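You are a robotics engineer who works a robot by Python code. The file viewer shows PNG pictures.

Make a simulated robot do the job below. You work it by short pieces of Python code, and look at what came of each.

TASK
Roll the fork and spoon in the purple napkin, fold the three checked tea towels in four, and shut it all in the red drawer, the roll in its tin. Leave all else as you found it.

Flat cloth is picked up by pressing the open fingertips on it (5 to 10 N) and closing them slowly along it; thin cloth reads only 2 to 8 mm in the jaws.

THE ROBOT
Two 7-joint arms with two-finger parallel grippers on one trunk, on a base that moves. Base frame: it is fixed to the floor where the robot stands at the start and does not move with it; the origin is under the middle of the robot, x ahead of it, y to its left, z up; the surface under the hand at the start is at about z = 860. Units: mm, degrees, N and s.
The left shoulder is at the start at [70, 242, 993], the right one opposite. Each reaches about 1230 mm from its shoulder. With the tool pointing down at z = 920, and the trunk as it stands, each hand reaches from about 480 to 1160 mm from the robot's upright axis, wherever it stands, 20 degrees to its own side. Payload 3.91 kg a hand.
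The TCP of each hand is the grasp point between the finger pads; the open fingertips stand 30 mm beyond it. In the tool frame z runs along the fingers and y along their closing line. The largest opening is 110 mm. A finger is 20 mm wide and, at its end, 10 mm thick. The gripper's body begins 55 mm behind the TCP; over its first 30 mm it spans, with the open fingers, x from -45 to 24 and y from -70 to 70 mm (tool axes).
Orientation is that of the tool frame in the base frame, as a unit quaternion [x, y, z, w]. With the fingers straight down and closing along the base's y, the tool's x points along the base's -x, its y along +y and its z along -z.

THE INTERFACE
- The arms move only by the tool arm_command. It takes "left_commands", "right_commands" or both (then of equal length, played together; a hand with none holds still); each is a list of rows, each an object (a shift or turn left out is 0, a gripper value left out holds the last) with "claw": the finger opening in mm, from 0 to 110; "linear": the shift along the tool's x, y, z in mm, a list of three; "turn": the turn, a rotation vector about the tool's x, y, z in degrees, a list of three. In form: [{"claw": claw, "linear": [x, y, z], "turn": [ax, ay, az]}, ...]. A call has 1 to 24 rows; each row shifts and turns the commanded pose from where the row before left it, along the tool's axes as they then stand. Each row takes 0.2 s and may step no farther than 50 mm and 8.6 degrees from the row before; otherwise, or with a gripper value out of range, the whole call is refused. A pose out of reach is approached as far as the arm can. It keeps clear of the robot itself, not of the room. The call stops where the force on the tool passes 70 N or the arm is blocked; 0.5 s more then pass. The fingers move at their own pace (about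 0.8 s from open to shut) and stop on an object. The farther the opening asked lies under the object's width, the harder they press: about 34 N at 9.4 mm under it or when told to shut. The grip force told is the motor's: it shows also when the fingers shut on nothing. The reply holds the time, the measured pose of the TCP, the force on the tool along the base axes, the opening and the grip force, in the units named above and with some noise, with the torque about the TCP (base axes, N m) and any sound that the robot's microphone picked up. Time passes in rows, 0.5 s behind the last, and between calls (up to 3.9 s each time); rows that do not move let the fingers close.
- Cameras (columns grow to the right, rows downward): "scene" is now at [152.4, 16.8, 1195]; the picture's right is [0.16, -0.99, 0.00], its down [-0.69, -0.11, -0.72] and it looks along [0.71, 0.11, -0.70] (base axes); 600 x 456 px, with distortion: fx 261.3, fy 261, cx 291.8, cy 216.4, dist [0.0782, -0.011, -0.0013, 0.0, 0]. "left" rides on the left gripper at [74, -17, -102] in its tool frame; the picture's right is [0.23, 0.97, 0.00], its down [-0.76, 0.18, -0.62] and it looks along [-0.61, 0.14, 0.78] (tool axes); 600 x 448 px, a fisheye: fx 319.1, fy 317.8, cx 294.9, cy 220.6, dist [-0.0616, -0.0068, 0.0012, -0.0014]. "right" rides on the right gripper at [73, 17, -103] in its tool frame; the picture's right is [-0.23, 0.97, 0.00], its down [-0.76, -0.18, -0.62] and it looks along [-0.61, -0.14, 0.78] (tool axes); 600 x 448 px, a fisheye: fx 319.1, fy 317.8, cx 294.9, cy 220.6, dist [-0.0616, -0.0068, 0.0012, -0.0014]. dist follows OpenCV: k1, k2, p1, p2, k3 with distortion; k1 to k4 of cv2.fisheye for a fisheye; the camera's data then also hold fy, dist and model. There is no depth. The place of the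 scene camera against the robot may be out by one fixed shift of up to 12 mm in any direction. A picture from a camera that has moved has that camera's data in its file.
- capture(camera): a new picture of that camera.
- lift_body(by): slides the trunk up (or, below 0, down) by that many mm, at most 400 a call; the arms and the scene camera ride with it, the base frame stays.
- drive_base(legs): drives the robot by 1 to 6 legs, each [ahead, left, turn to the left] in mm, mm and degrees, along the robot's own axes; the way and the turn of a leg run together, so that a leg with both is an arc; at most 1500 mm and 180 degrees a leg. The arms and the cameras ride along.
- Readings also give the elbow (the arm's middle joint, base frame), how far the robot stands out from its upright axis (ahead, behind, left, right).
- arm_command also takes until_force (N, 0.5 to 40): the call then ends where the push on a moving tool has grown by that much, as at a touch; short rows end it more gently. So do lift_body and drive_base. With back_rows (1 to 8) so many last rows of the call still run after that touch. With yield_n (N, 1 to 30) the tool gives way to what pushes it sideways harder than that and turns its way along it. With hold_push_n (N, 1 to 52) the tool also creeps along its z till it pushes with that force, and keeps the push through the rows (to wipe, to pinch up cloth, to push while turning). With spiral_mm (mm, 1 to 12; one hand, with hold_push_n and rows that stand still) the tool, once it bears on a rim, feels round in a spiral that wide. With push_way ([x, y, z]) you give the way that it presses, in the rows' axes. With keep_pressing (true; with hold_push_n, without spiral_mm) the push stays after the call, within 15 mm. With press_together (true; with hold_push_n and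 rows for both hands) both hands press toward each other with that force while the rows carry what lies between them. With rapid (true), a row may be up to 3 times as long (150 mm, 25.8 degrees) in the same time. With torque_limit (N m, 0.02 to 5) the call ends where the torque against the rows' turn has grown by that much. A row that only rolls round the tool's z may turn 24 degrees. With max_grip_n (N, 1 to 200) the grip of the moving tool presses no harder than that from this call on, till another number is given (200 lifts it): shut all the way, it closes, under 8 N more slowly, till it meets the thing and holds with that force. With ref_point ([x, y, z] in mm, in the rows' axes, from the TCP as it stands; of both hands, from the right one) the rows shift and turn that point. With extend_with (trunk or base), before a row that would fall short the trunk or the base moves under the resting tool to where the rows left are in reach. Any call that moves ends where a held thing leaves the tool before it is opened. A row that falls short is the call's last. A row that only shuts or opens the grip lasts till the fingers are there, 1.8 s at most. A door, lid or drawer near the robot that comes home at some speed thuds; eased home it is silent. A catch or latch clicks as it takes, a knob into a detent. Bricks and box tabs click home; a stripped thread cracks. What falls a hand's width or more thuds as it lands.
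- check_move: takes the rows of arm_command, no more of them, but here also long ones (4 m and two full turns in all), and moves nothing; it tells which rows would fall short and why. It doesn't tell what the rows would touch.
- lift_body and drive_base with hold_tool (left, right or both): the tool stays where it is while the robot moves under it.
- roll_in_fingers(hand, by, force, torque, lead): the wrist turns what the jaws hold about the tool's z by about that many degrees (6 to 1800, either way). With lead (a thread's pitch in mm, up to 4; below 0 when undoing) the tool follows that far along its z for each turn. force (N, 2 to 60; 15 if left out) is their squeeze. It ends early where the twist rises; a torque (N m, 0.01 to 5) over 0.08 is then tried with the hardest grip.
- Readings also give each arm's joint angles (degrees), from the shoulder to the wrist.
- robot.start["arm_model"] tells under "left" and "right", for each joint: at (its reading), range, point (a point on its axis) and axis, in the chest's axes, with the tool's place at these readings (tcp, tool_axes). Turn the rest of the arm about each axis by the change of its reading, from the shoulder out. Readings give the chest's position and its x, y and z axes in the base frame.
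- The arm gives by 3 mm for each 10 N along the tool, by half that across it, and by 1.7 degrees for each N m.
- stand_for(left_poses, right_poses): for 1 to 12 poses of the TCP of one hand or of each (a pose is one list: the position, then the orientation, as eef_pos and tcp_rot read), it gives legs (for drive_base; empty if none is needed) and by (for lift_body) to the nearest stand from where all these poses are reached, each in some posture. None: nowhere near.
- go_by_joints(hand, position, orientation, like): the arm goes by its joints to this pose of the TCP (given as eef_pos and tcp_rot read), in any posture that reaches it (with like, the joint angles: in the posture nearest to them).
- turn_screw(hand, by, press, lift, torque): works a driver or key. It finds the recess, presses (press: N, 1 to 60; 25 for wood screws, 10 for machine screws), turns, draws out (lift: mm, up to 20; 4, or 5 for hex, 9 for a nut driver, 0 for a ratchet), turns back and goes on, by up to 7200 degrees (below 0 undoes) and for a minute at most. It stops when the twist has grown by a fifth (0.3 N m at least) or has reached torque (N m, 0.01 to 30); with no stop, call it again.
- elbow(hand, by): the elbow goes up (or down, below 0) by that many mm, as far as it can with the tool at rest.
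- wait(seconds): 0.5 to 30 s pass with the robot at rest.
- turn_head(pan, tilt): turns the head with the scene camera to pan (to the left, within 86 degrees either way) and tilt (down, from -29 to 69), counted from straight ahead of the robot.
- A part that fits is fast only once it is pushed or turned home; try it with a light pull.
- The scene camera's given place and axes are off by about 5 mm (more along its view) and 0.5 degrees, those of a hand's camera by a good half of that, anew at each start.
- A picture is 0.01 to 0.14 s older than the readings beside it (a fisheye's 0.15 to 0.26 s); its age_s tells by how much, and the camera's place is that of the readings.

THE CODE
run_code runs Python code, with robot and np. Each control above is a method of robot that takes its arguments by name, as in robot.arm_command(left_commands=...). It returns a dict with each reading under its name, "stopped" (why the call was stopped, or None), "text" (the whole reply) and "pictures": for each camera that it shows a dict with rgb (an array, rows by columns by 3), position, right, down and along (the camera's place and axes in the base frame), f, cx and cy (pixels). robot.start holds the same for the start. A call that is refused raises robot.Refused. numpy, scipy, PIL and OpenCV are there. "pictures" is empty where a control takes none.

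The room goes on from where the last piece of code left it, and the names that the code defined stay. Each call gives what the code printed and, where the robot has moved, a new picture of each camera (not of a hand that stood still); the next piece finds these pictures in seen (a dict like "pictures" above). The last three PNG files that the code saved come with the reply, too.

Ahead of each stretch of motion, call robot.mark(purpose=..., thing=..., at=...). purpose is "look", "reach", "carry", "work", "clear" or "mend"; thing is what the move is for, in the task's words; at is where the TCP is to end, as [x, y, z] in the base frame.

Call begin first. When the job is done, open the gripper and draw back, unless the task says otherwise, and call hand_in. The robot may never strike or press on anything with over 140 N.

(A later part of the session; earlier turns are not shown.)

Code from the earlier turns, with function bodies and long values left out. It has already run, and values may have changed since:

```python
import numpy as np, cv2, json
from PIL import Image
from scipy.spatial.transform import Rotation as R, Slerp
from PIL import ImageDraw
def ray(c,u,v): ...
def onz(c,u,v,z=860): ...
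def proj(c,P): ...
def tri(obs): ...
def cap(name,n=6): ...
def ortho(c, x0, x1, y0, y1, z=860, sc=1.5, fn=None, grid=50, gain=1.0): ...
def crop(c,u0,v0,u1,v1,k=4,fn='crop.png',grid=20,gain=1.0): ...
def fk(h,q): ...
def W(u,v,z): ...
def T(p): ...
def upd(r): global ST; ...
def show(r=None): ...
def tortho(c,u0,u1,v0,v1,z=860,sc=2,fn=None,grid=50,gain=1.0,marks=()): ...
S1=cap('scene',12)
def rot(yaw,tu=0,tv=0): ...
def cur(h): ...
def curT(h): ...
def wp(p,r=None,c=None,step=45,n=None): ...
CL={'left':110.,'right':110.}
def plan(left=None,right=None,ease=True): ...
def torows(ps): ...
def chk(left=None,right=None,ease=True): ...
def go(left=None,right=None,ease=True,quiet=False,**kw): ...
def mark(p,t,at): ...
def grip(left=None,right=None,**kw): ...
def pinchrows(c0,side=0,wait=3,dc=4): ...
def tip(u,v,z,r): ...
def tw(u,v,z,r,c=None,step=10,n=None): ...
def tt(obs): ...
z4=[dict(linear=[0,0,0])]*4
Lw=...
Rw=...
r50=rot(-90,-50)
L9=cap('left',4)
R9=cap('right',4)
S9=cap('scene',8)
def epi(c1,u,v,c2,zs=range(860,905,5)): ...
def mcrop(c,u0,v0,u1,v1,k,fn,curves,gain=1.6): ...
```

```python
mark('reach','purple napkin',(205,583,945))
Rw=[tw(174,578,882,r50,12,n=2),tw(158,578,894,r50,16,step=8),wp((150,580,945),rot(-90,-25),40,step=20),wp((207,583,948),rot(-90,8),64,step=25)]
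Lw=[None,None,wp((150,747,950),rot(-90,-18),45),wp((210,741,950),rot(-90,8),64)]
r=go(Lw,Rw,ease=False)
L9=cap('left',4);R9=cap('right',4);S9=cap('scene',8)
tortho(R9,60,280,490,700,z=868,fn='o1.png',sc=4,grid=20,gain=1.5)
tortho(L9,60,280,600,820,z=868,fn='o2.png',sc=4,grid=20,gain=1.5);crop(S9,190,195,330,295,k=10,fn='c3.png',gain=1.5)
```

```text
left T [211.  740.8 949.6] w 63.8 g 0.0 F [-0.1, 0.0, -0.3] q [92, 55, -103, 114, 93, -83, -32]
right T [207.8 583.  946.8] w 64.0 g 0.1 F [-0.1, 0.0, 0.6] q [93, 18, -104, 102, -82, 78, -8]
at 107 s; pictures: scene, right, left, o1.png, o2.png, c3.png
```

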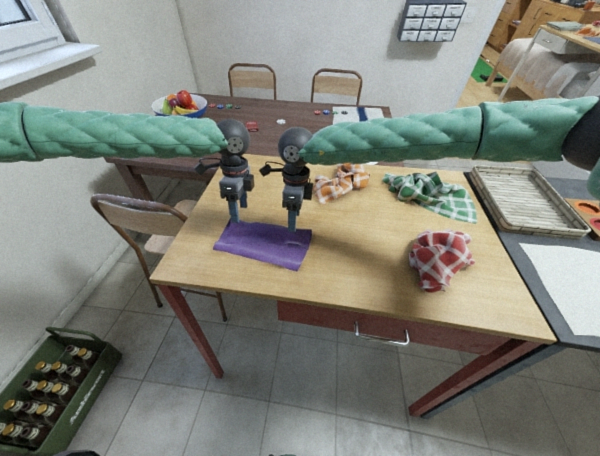

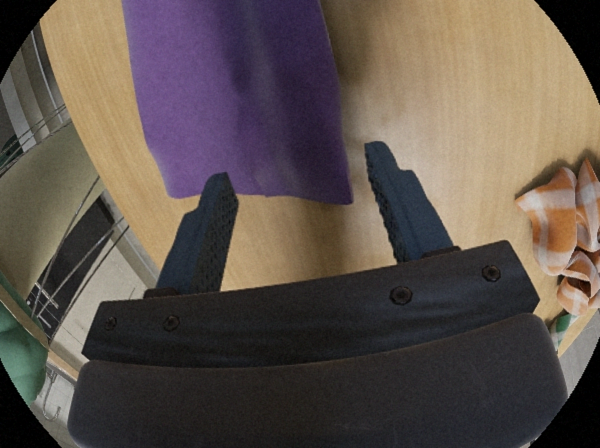

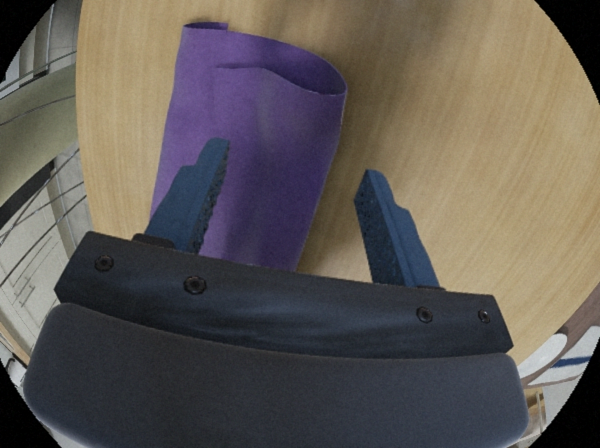

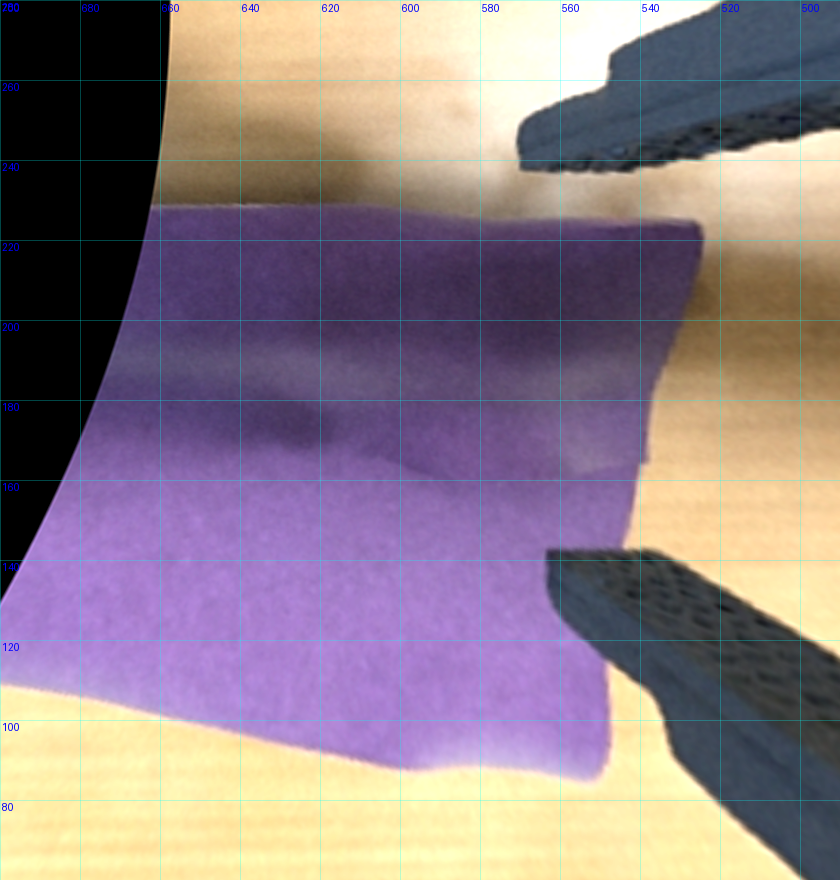

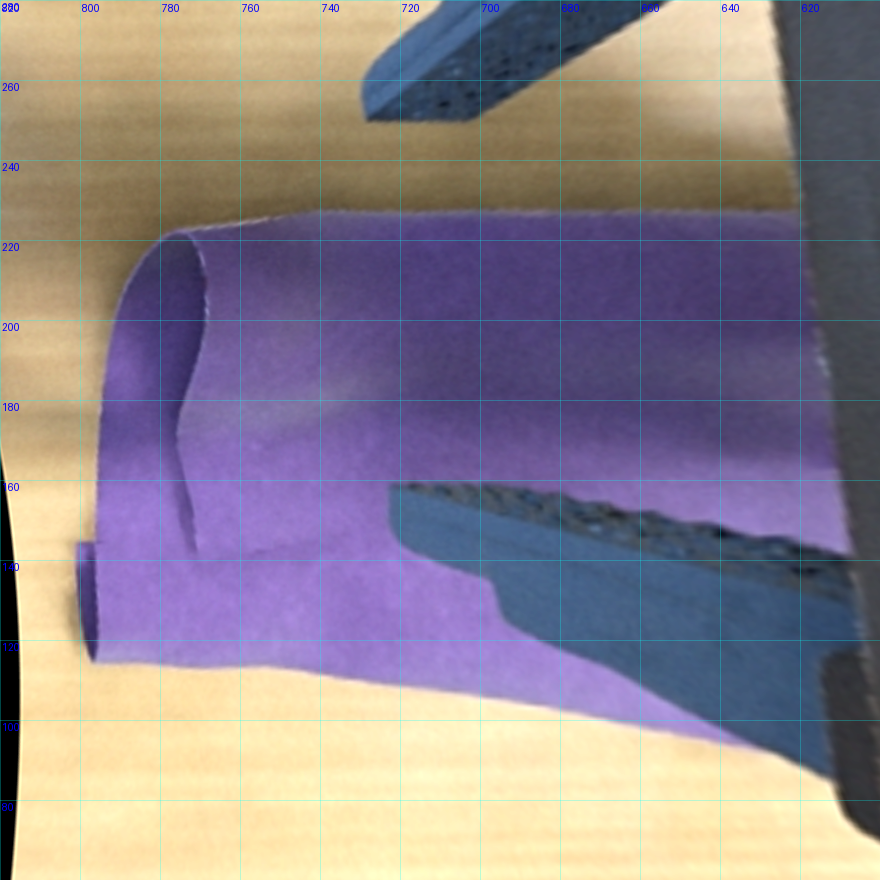

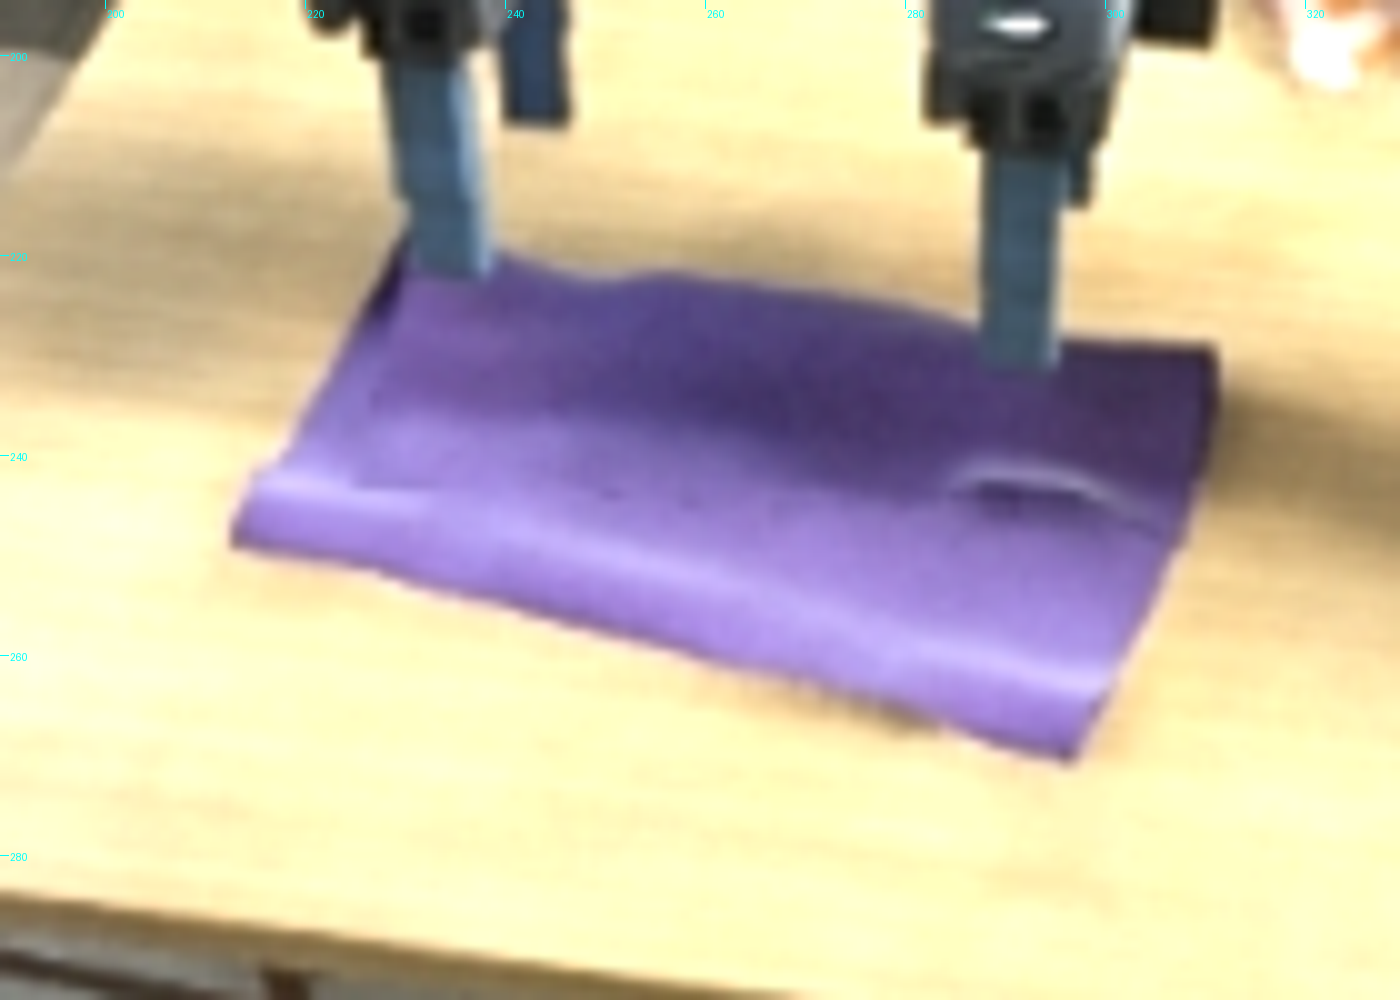

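```python
def pinchrows(c0,side=0,wait=1,dc=4.5):
    rows=[dict(linear=[0,0,0]) for _ in range(wait)];c=c0
    while c>0:
        c1=c-dc
        if c1<8: c1=0
        rows.append(dict(claw=float(c1),linear=[0,float(side*(c-max(c1,3))/2),0]));c=c1
    return rows+[dict(claw=0.,linear=[0,0,0])]
mark('reach','purple napkin',(99,585,892))
r=go([wp((135,754,935),rot(-90),30,step=30),wp((122,756,902),c=27,step=15),wp((122,756,893),step=5)],
     [wp((115,585,935),rot(-90),30,step=30),wp((98,585,902),c=27,step=15),wp((98,585,893),step=5)])
mark('work','purple napkin',(108,585,891))
r=upd(robot.arm_command(left_commands=z4,right_commands=z4,hold_push_n=6));show(r)
rows=pinchrows(27,0.7)
r=upd(robot.arm_command(left_commands=rows,right_commands=rows,hold_push_n=6));CL['left']=CL['right']=0.;show(r)
L9=cap('left',4);R9=cap('right',4);S9=cap('scene',8)
crop(L9,160,30,540,300,k=3,fn='c1.png',gain=1.6);crop(R9,160,0,540,300,k=3,fn='c2.png',gain=1.8);crop(S9,190,195,330,295,k=10,fn='c3.png',gain=1.5)
```

```text
left T [121.1 755.6 893.3] w 27.0 g 0.1 F [0.1, 0.2, -0.2] q [87, 62, -106, 127, 77, -76, -23]
right T [ 97.2 584.9 893.5] w 27.2 g 0.0 F [-0.2, 0.0, 0.5] q [92, 17, -109, 116, -98, 72, 10]
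left T [121.  755.6 891.5] w 27.0 g 0.1 F [0.4, 1.7, 6.3] q [87, 62, -106, 127, 76, -76, -23]
right T [ 96.9 585.2 891.8] w 27.2 g 0.1 F [-0.7, -0.9, 7.1] q [92, 17, -109, 116, -98, 72, 10]
left T [129.7 756.  891.7] w 0.0 g 0.0 F [-1.8, -0.6, 6.4] q [87, 62, -106, 126, 77, -76, -24]
right T [105.6 585.2 892. ] w 1.9 g 33.7 F [-1.4, 0.3, 5.3] q [92, 17, -109, 115, -97, 72, 9]
at 113 s; pictures: scene, right, left, c1.png, c2.png, c3.png
```

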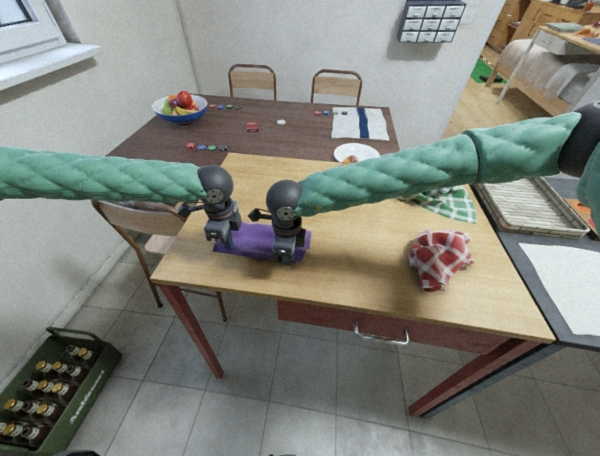

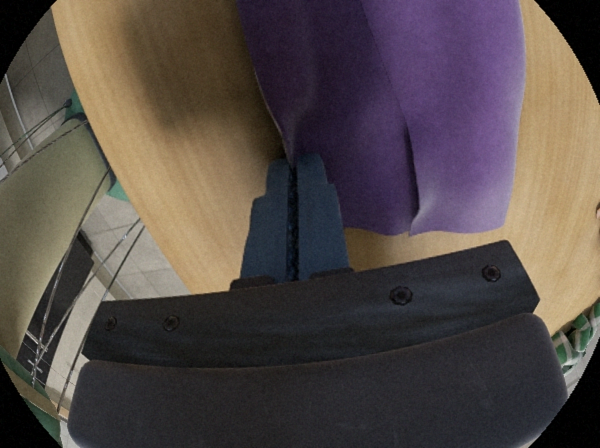

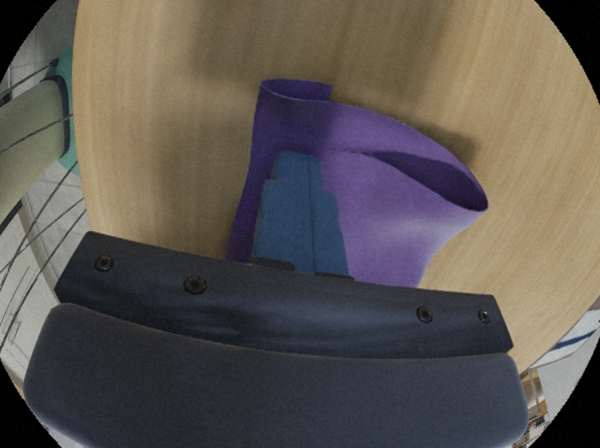

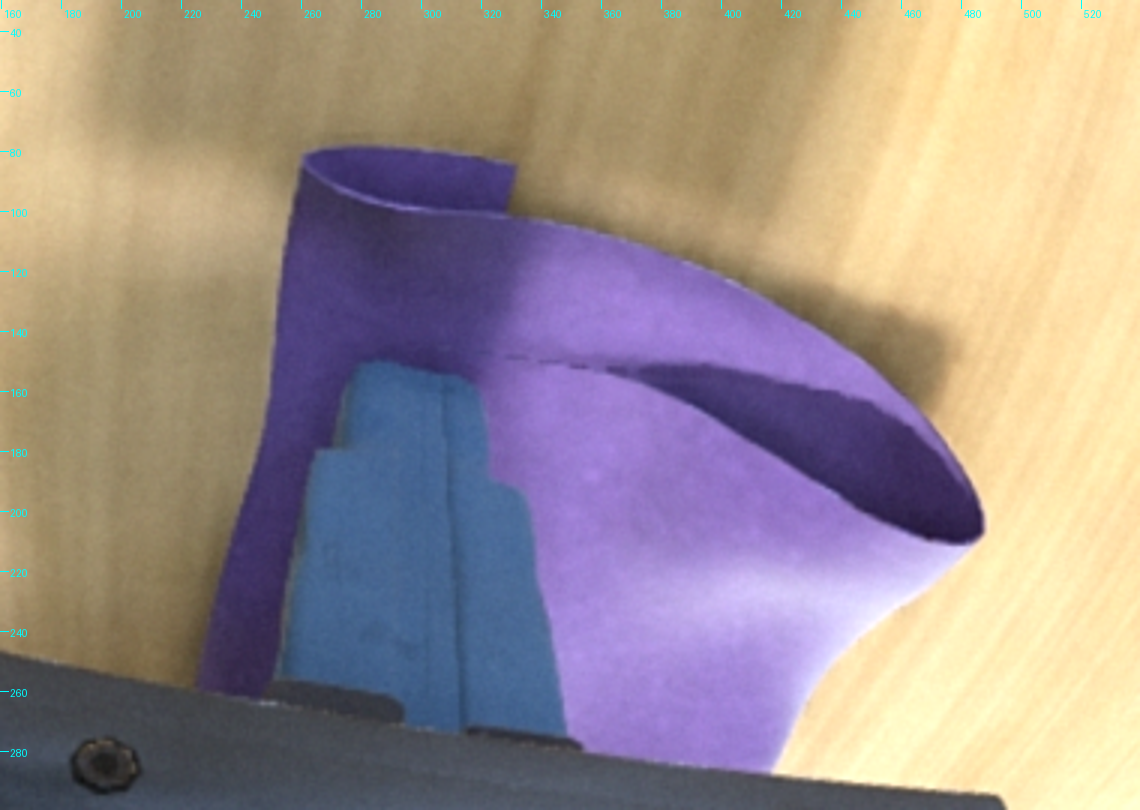

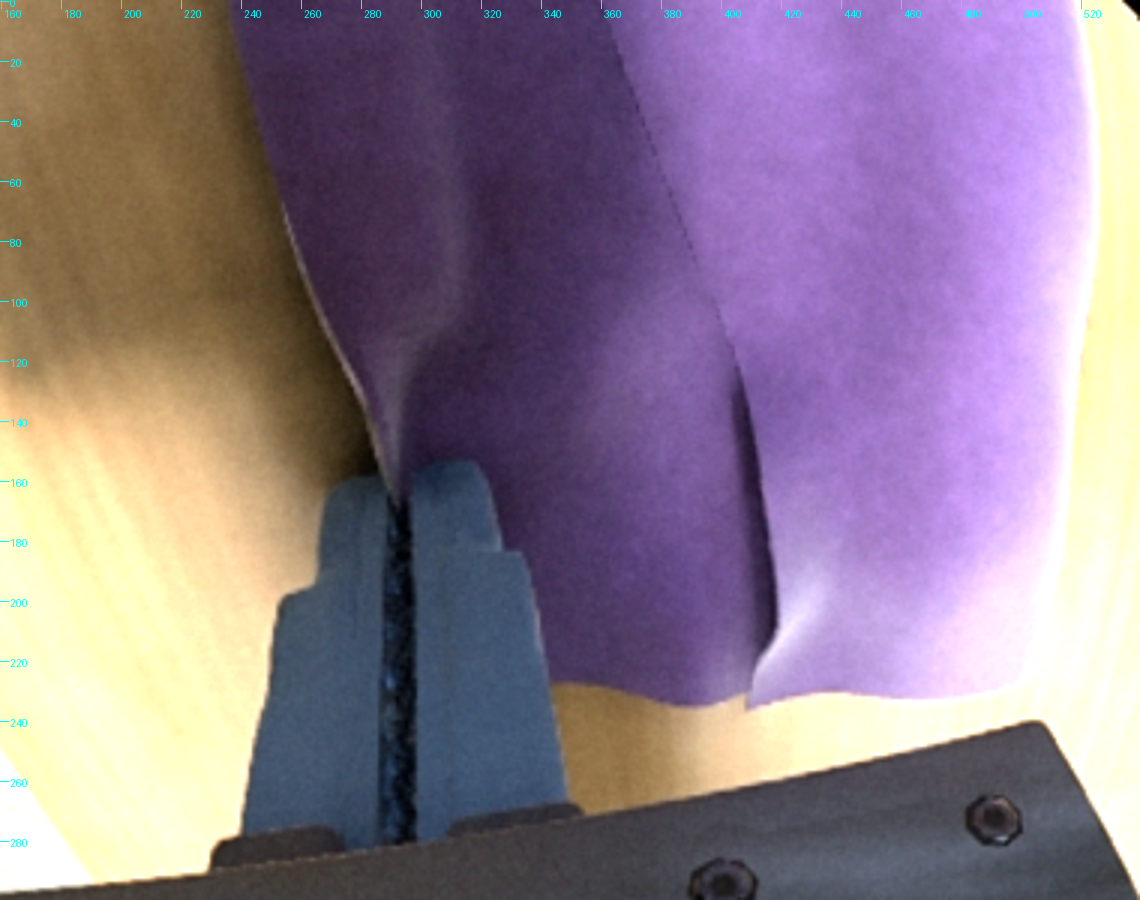

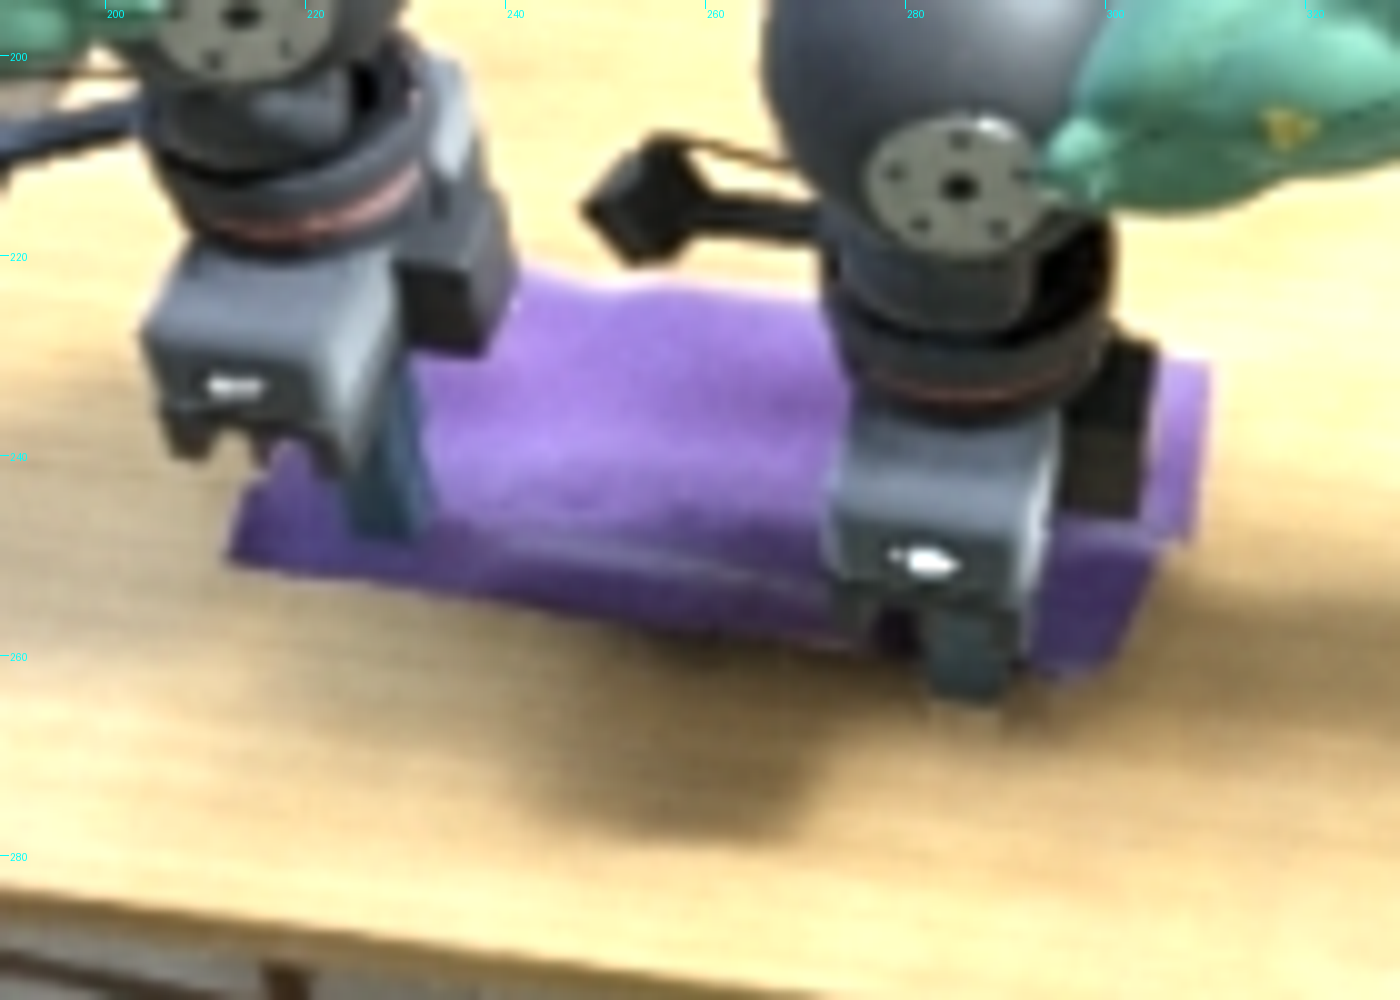

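```python
mark('mend','purple napkin',(112,760,908))
r=go(left=[wp((128,757,906),step=8),wp((112,760,912),rot(-90,-6),c=24,n=4)])
L9=cap('left',4)
tortho(L9,70,240,680,830,z=864,fn='o2.png',sc=6,grid=10,gain=1.5)
```

```text
left T [112.3 759.9 910.2] w 25.1 g 0.1 F [-0.1, 0.3, -0.3] q [88, 65, -105, 131, 72, -76, -21]
right T [105.7 585.2 892. ] w 1.9 g 34.1 F [-1.1, 0.1, 5.6] q [92, 17, -109, 115, -97, 72, 9]
at 116 s; pictures: scene, left, o2.png
```

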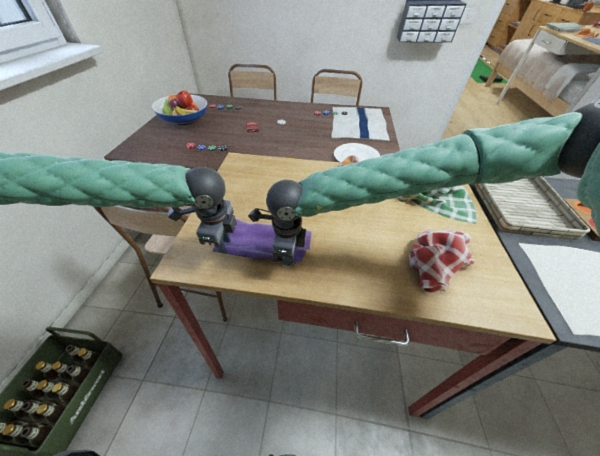

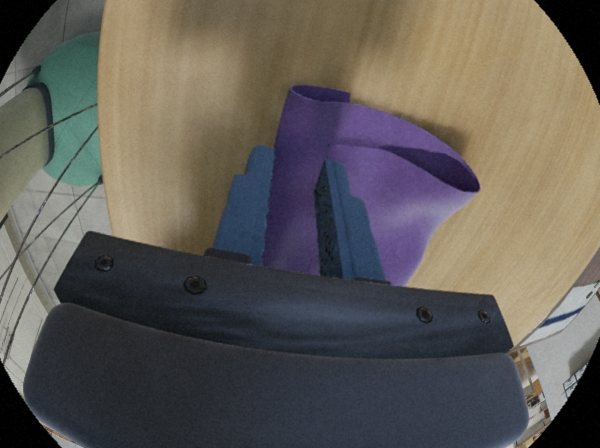

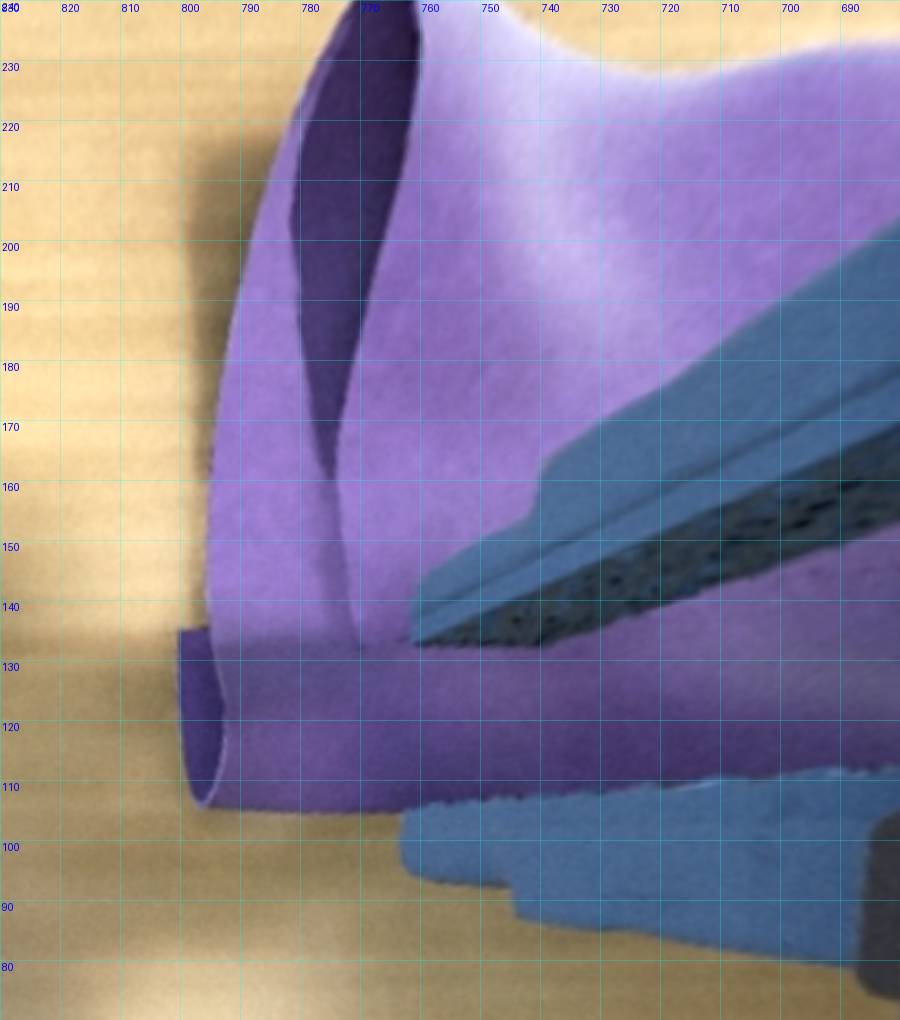

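```python
r6=rot(-90,-6)
mark('mend','purple napkin',tip(116,761,861,r6))
r=go(left=[tw(110,761,872,r6,step=6),tw(110,761,864,r6,step=4)],quiet=True)
r=upd(robot.arm_command(left_commands=z4,hold_push_n=6));show(r)
rows=pinchrows(25,0.4)
r=upd(robot.arm_command(left_commands=rows,hold_push_n=6));CL['left']=0.;show(r)
L9=cap('left',4)
crop(L9,160,30,540,300,k=3,fn='c1.png',gain=1.6)
```

```text
left T [106.7 761.1 891.9] w 24.9 g 0.1 F [-0.4, 1.8, 7.1] q [86, 65, -106, 131, 69, -75, -20]
right T [105.7 585.1 892. ] w 1.9 g 34.1 F [-0.8, 0.4, 5.8] q [92, 17, -109, 115, -97, 72, 9]
left T [111.8 761.2 890.8] w 0.0 g 26.9 F [-1.5, 0.1, 4.9] q [86, 65, -106, 130, 69, -74, -21]
right T [105.7 585.1 892. ] w 1.9 g 33.6 F [-1.3, 0.3, 5.9] q [92, 17, -109, 115, -97, 72, 9]
at 121 s; pictures: scene, left, c1.png
```

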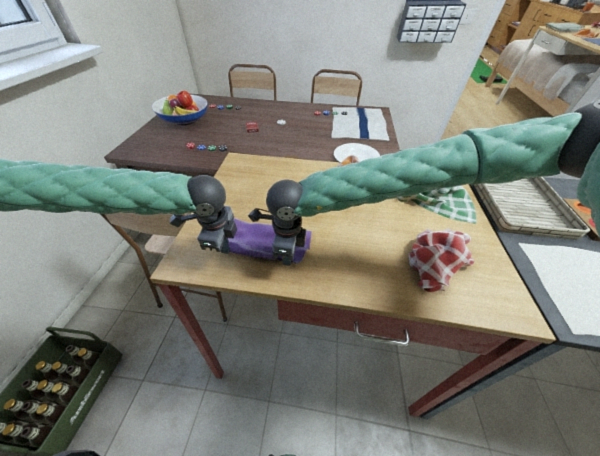

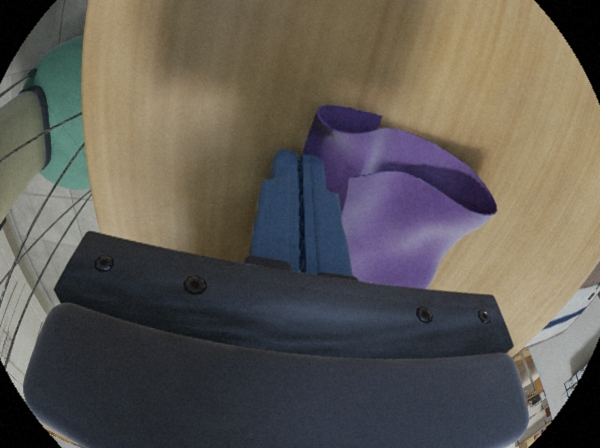

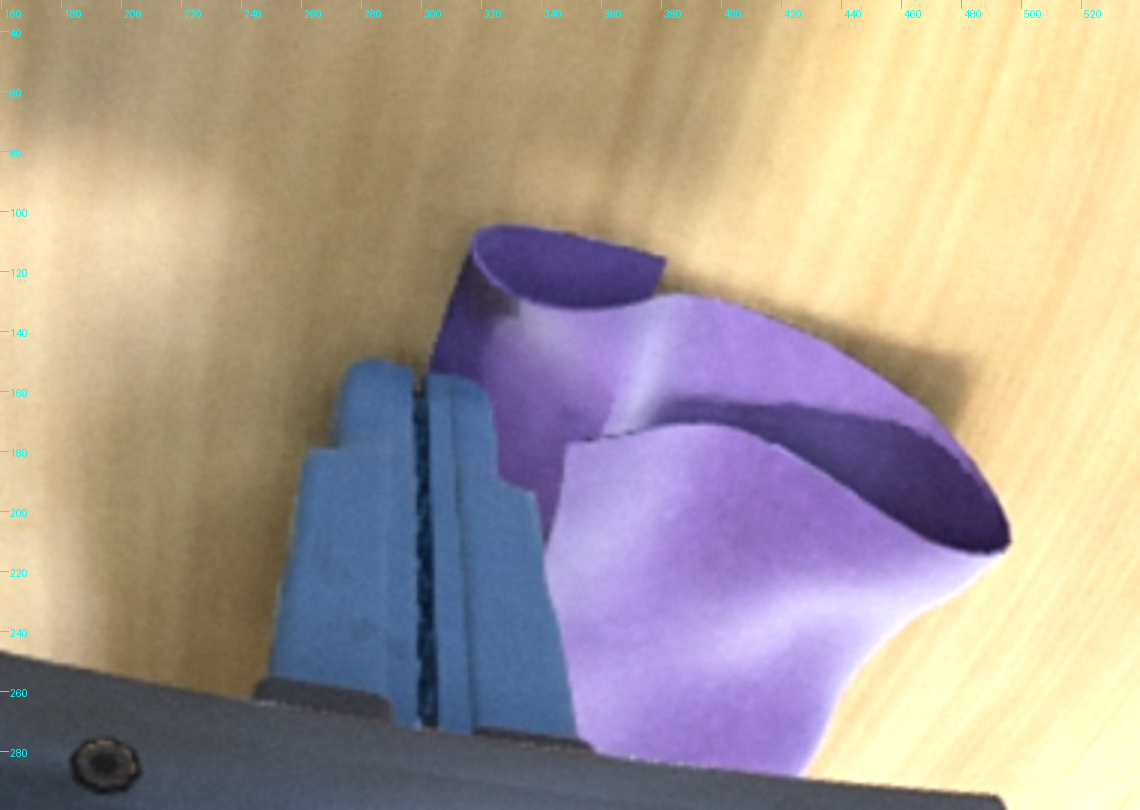

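```python
mark('mend','purple napkin',(135,583,945))
r=go([wp((110,762,910),step=9),wp((120,765,945),rot(-90),c=45,n=5)],[tw(109,585,880,rot(-90,2),step=9),tw(135,583,915,rot(-90,10),step=10)])
L9=cap('left',4);R9=cap('right',4);S9=cap('scene',8)
crop(L9,160,0,540,300,k=3,fn='c1.png',gain=1.6);crop(R9,130,0,510,300,k=3,fn='c2.png',gain=1.8);crop(S9,190,195,330,295,k=10,fn='c3.png',gain=1.5)
```

```text
left T [119.8 764.4 943.4] w 45.0 g 0.1 F [-0.1, 0.0, -0.5] q [89, 64, -102, 129, 81, -80, -24]
right T [139.8 583.4 943. ] w 1.9 g 34.0 F [-0.4, 0.2, 0.3] q [92, 19, -104, 109, -83, 77, -2]
at 123 s; pictures: scene, right, left, c1.png, c2.png, c3.png
```

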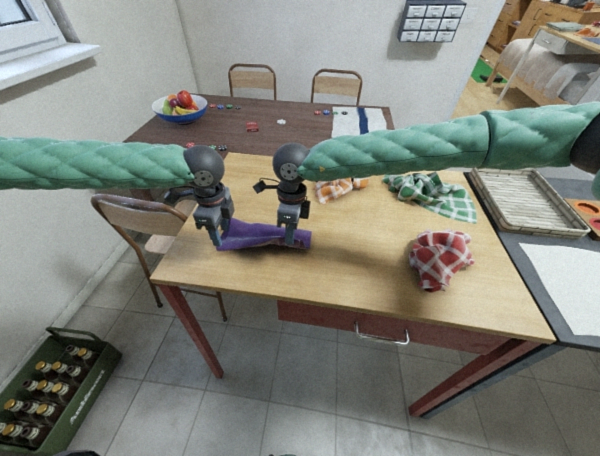

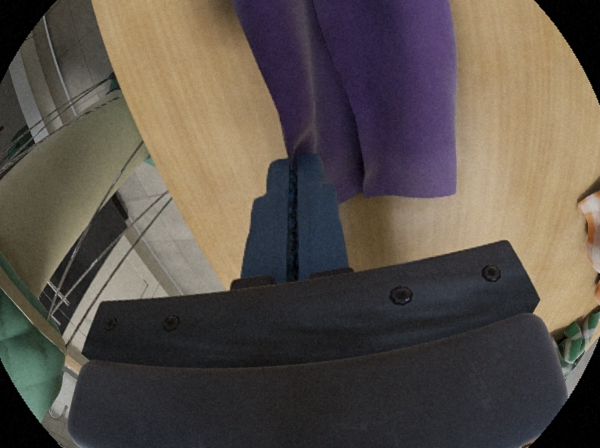

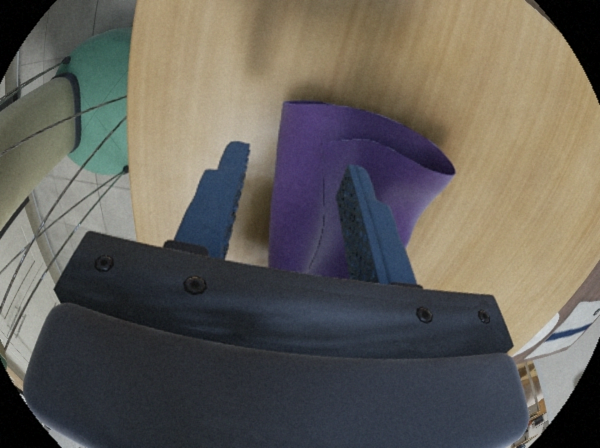

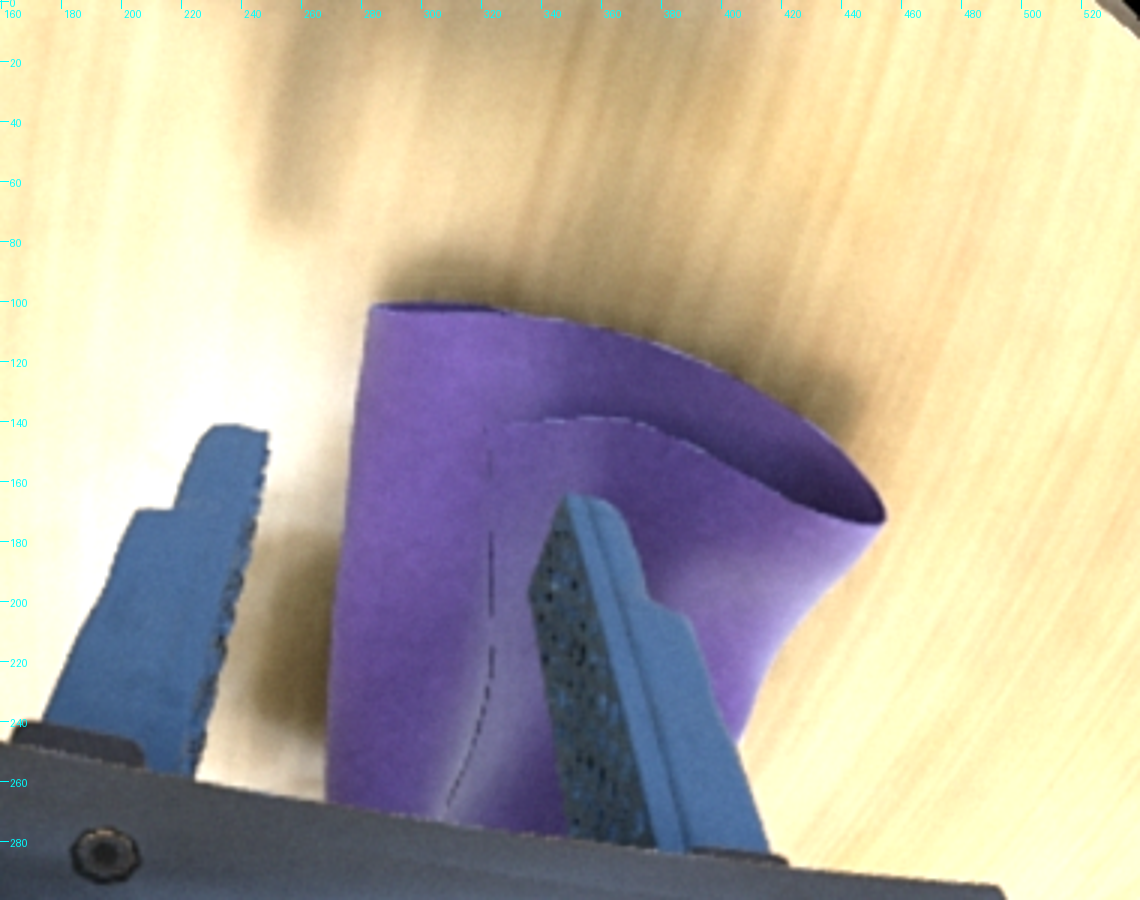

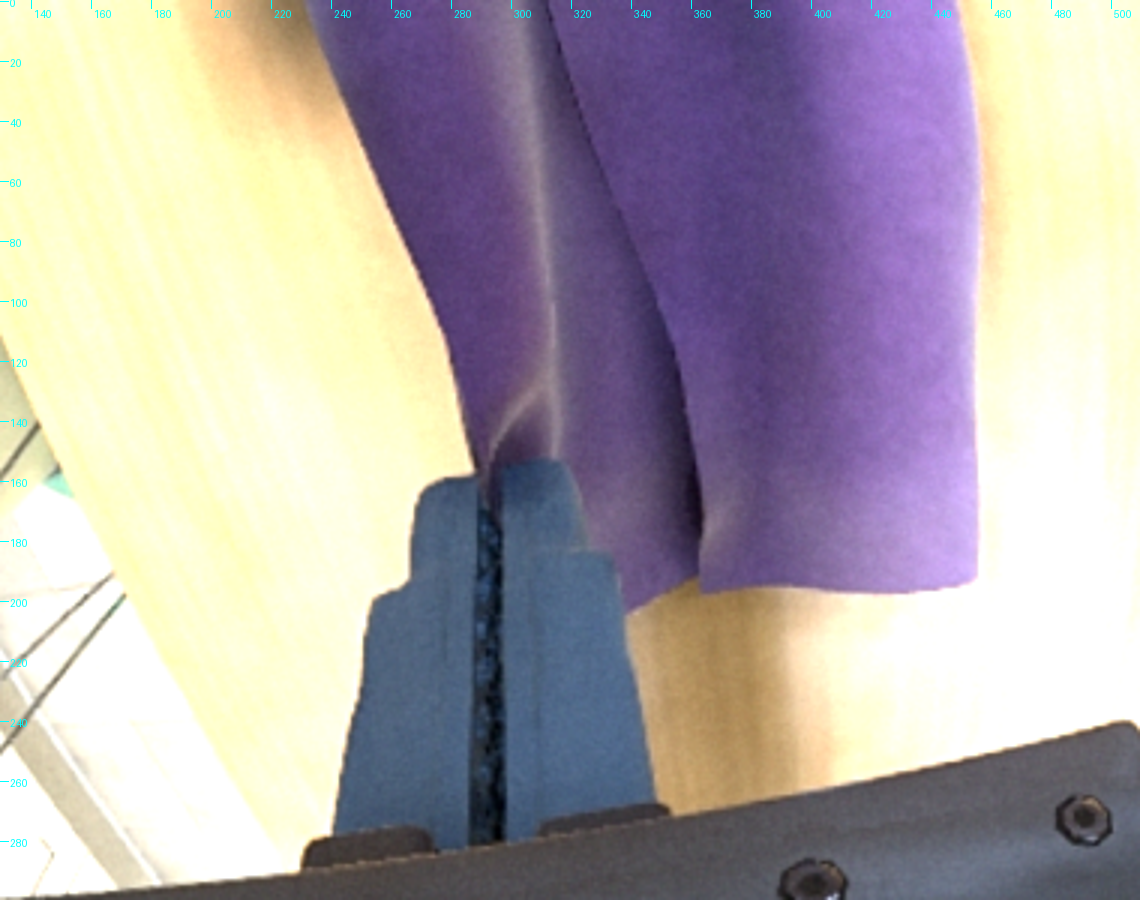

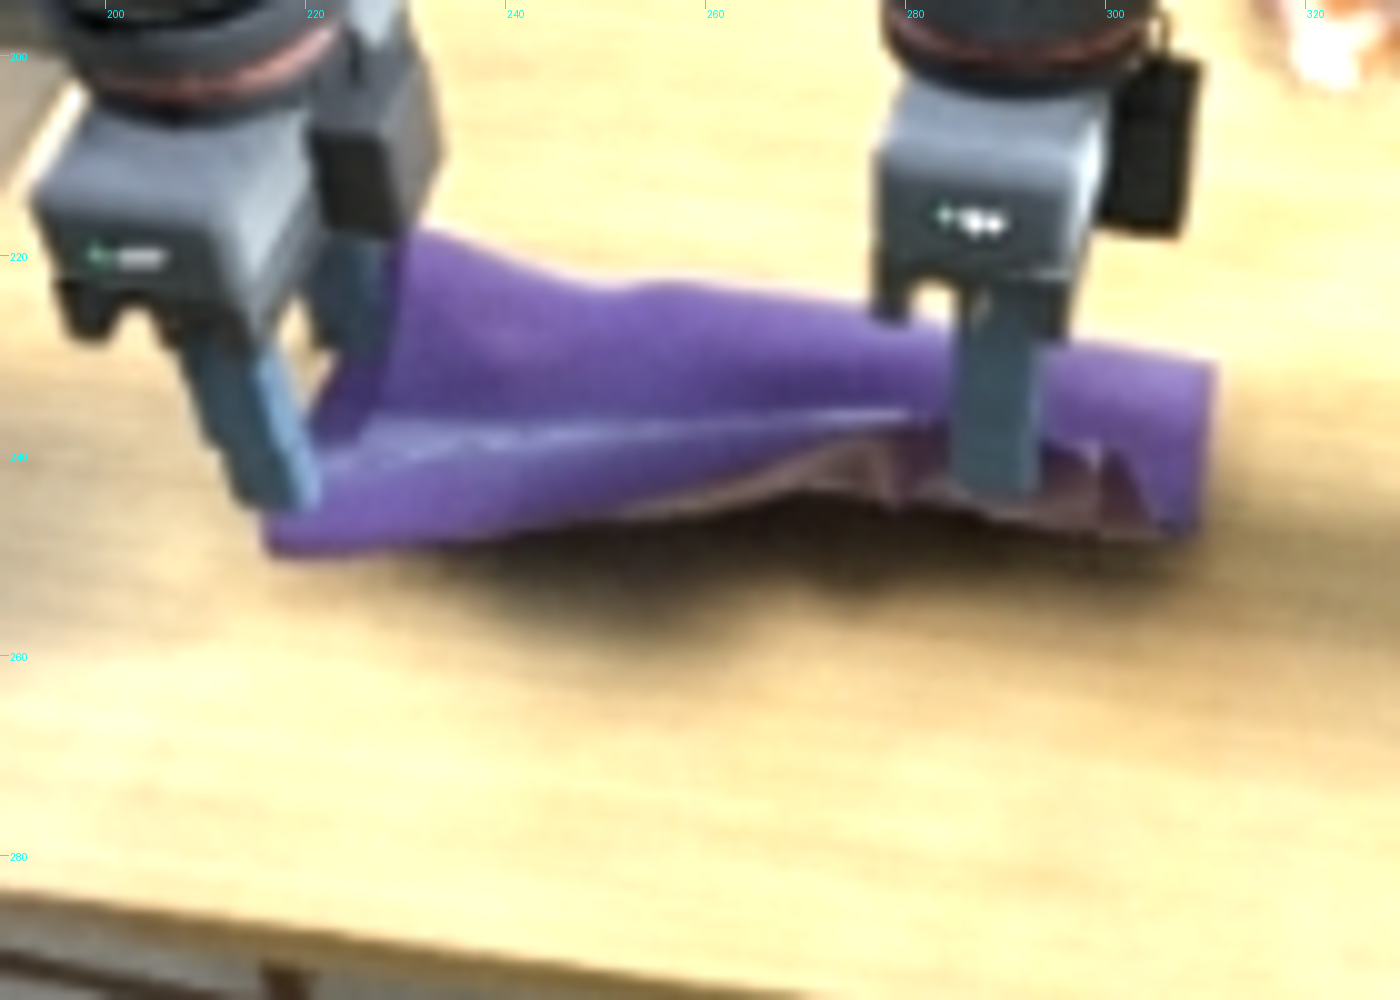

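```python
crop(S1,60,90,170,150,k=12,fn='c1.png',grid=10);crop(S1,405,90,525,150,k=12,fn='c2.png',grid=10);crop(S1,190,195,330,295,k=10,fn='c3.png',grid=10)
for h,pos,q in(('left',[524.4,802.4,1170.9],[-0.116,0.993,-0.002,-0.001]),('right',[707.3,69.7,1244.5],[-0.115,0.993,-0.002,-0.001])):
    Rr=R.from_quat(q)
    for s_ in(1,-1): print(h,s_,proj(S1,np.array(pos)+Rr.apply([0,s_*59.5,30])).round(1))
```

```text
left 1 [[ 87.7 125.1]]
left -1 [[135.2 129.9]]
right 1 [[418.1 117.6]]
right -1 [[485.1 119.9]]
at 123 s; pictures: c1.png, c2.png, c3.png
```

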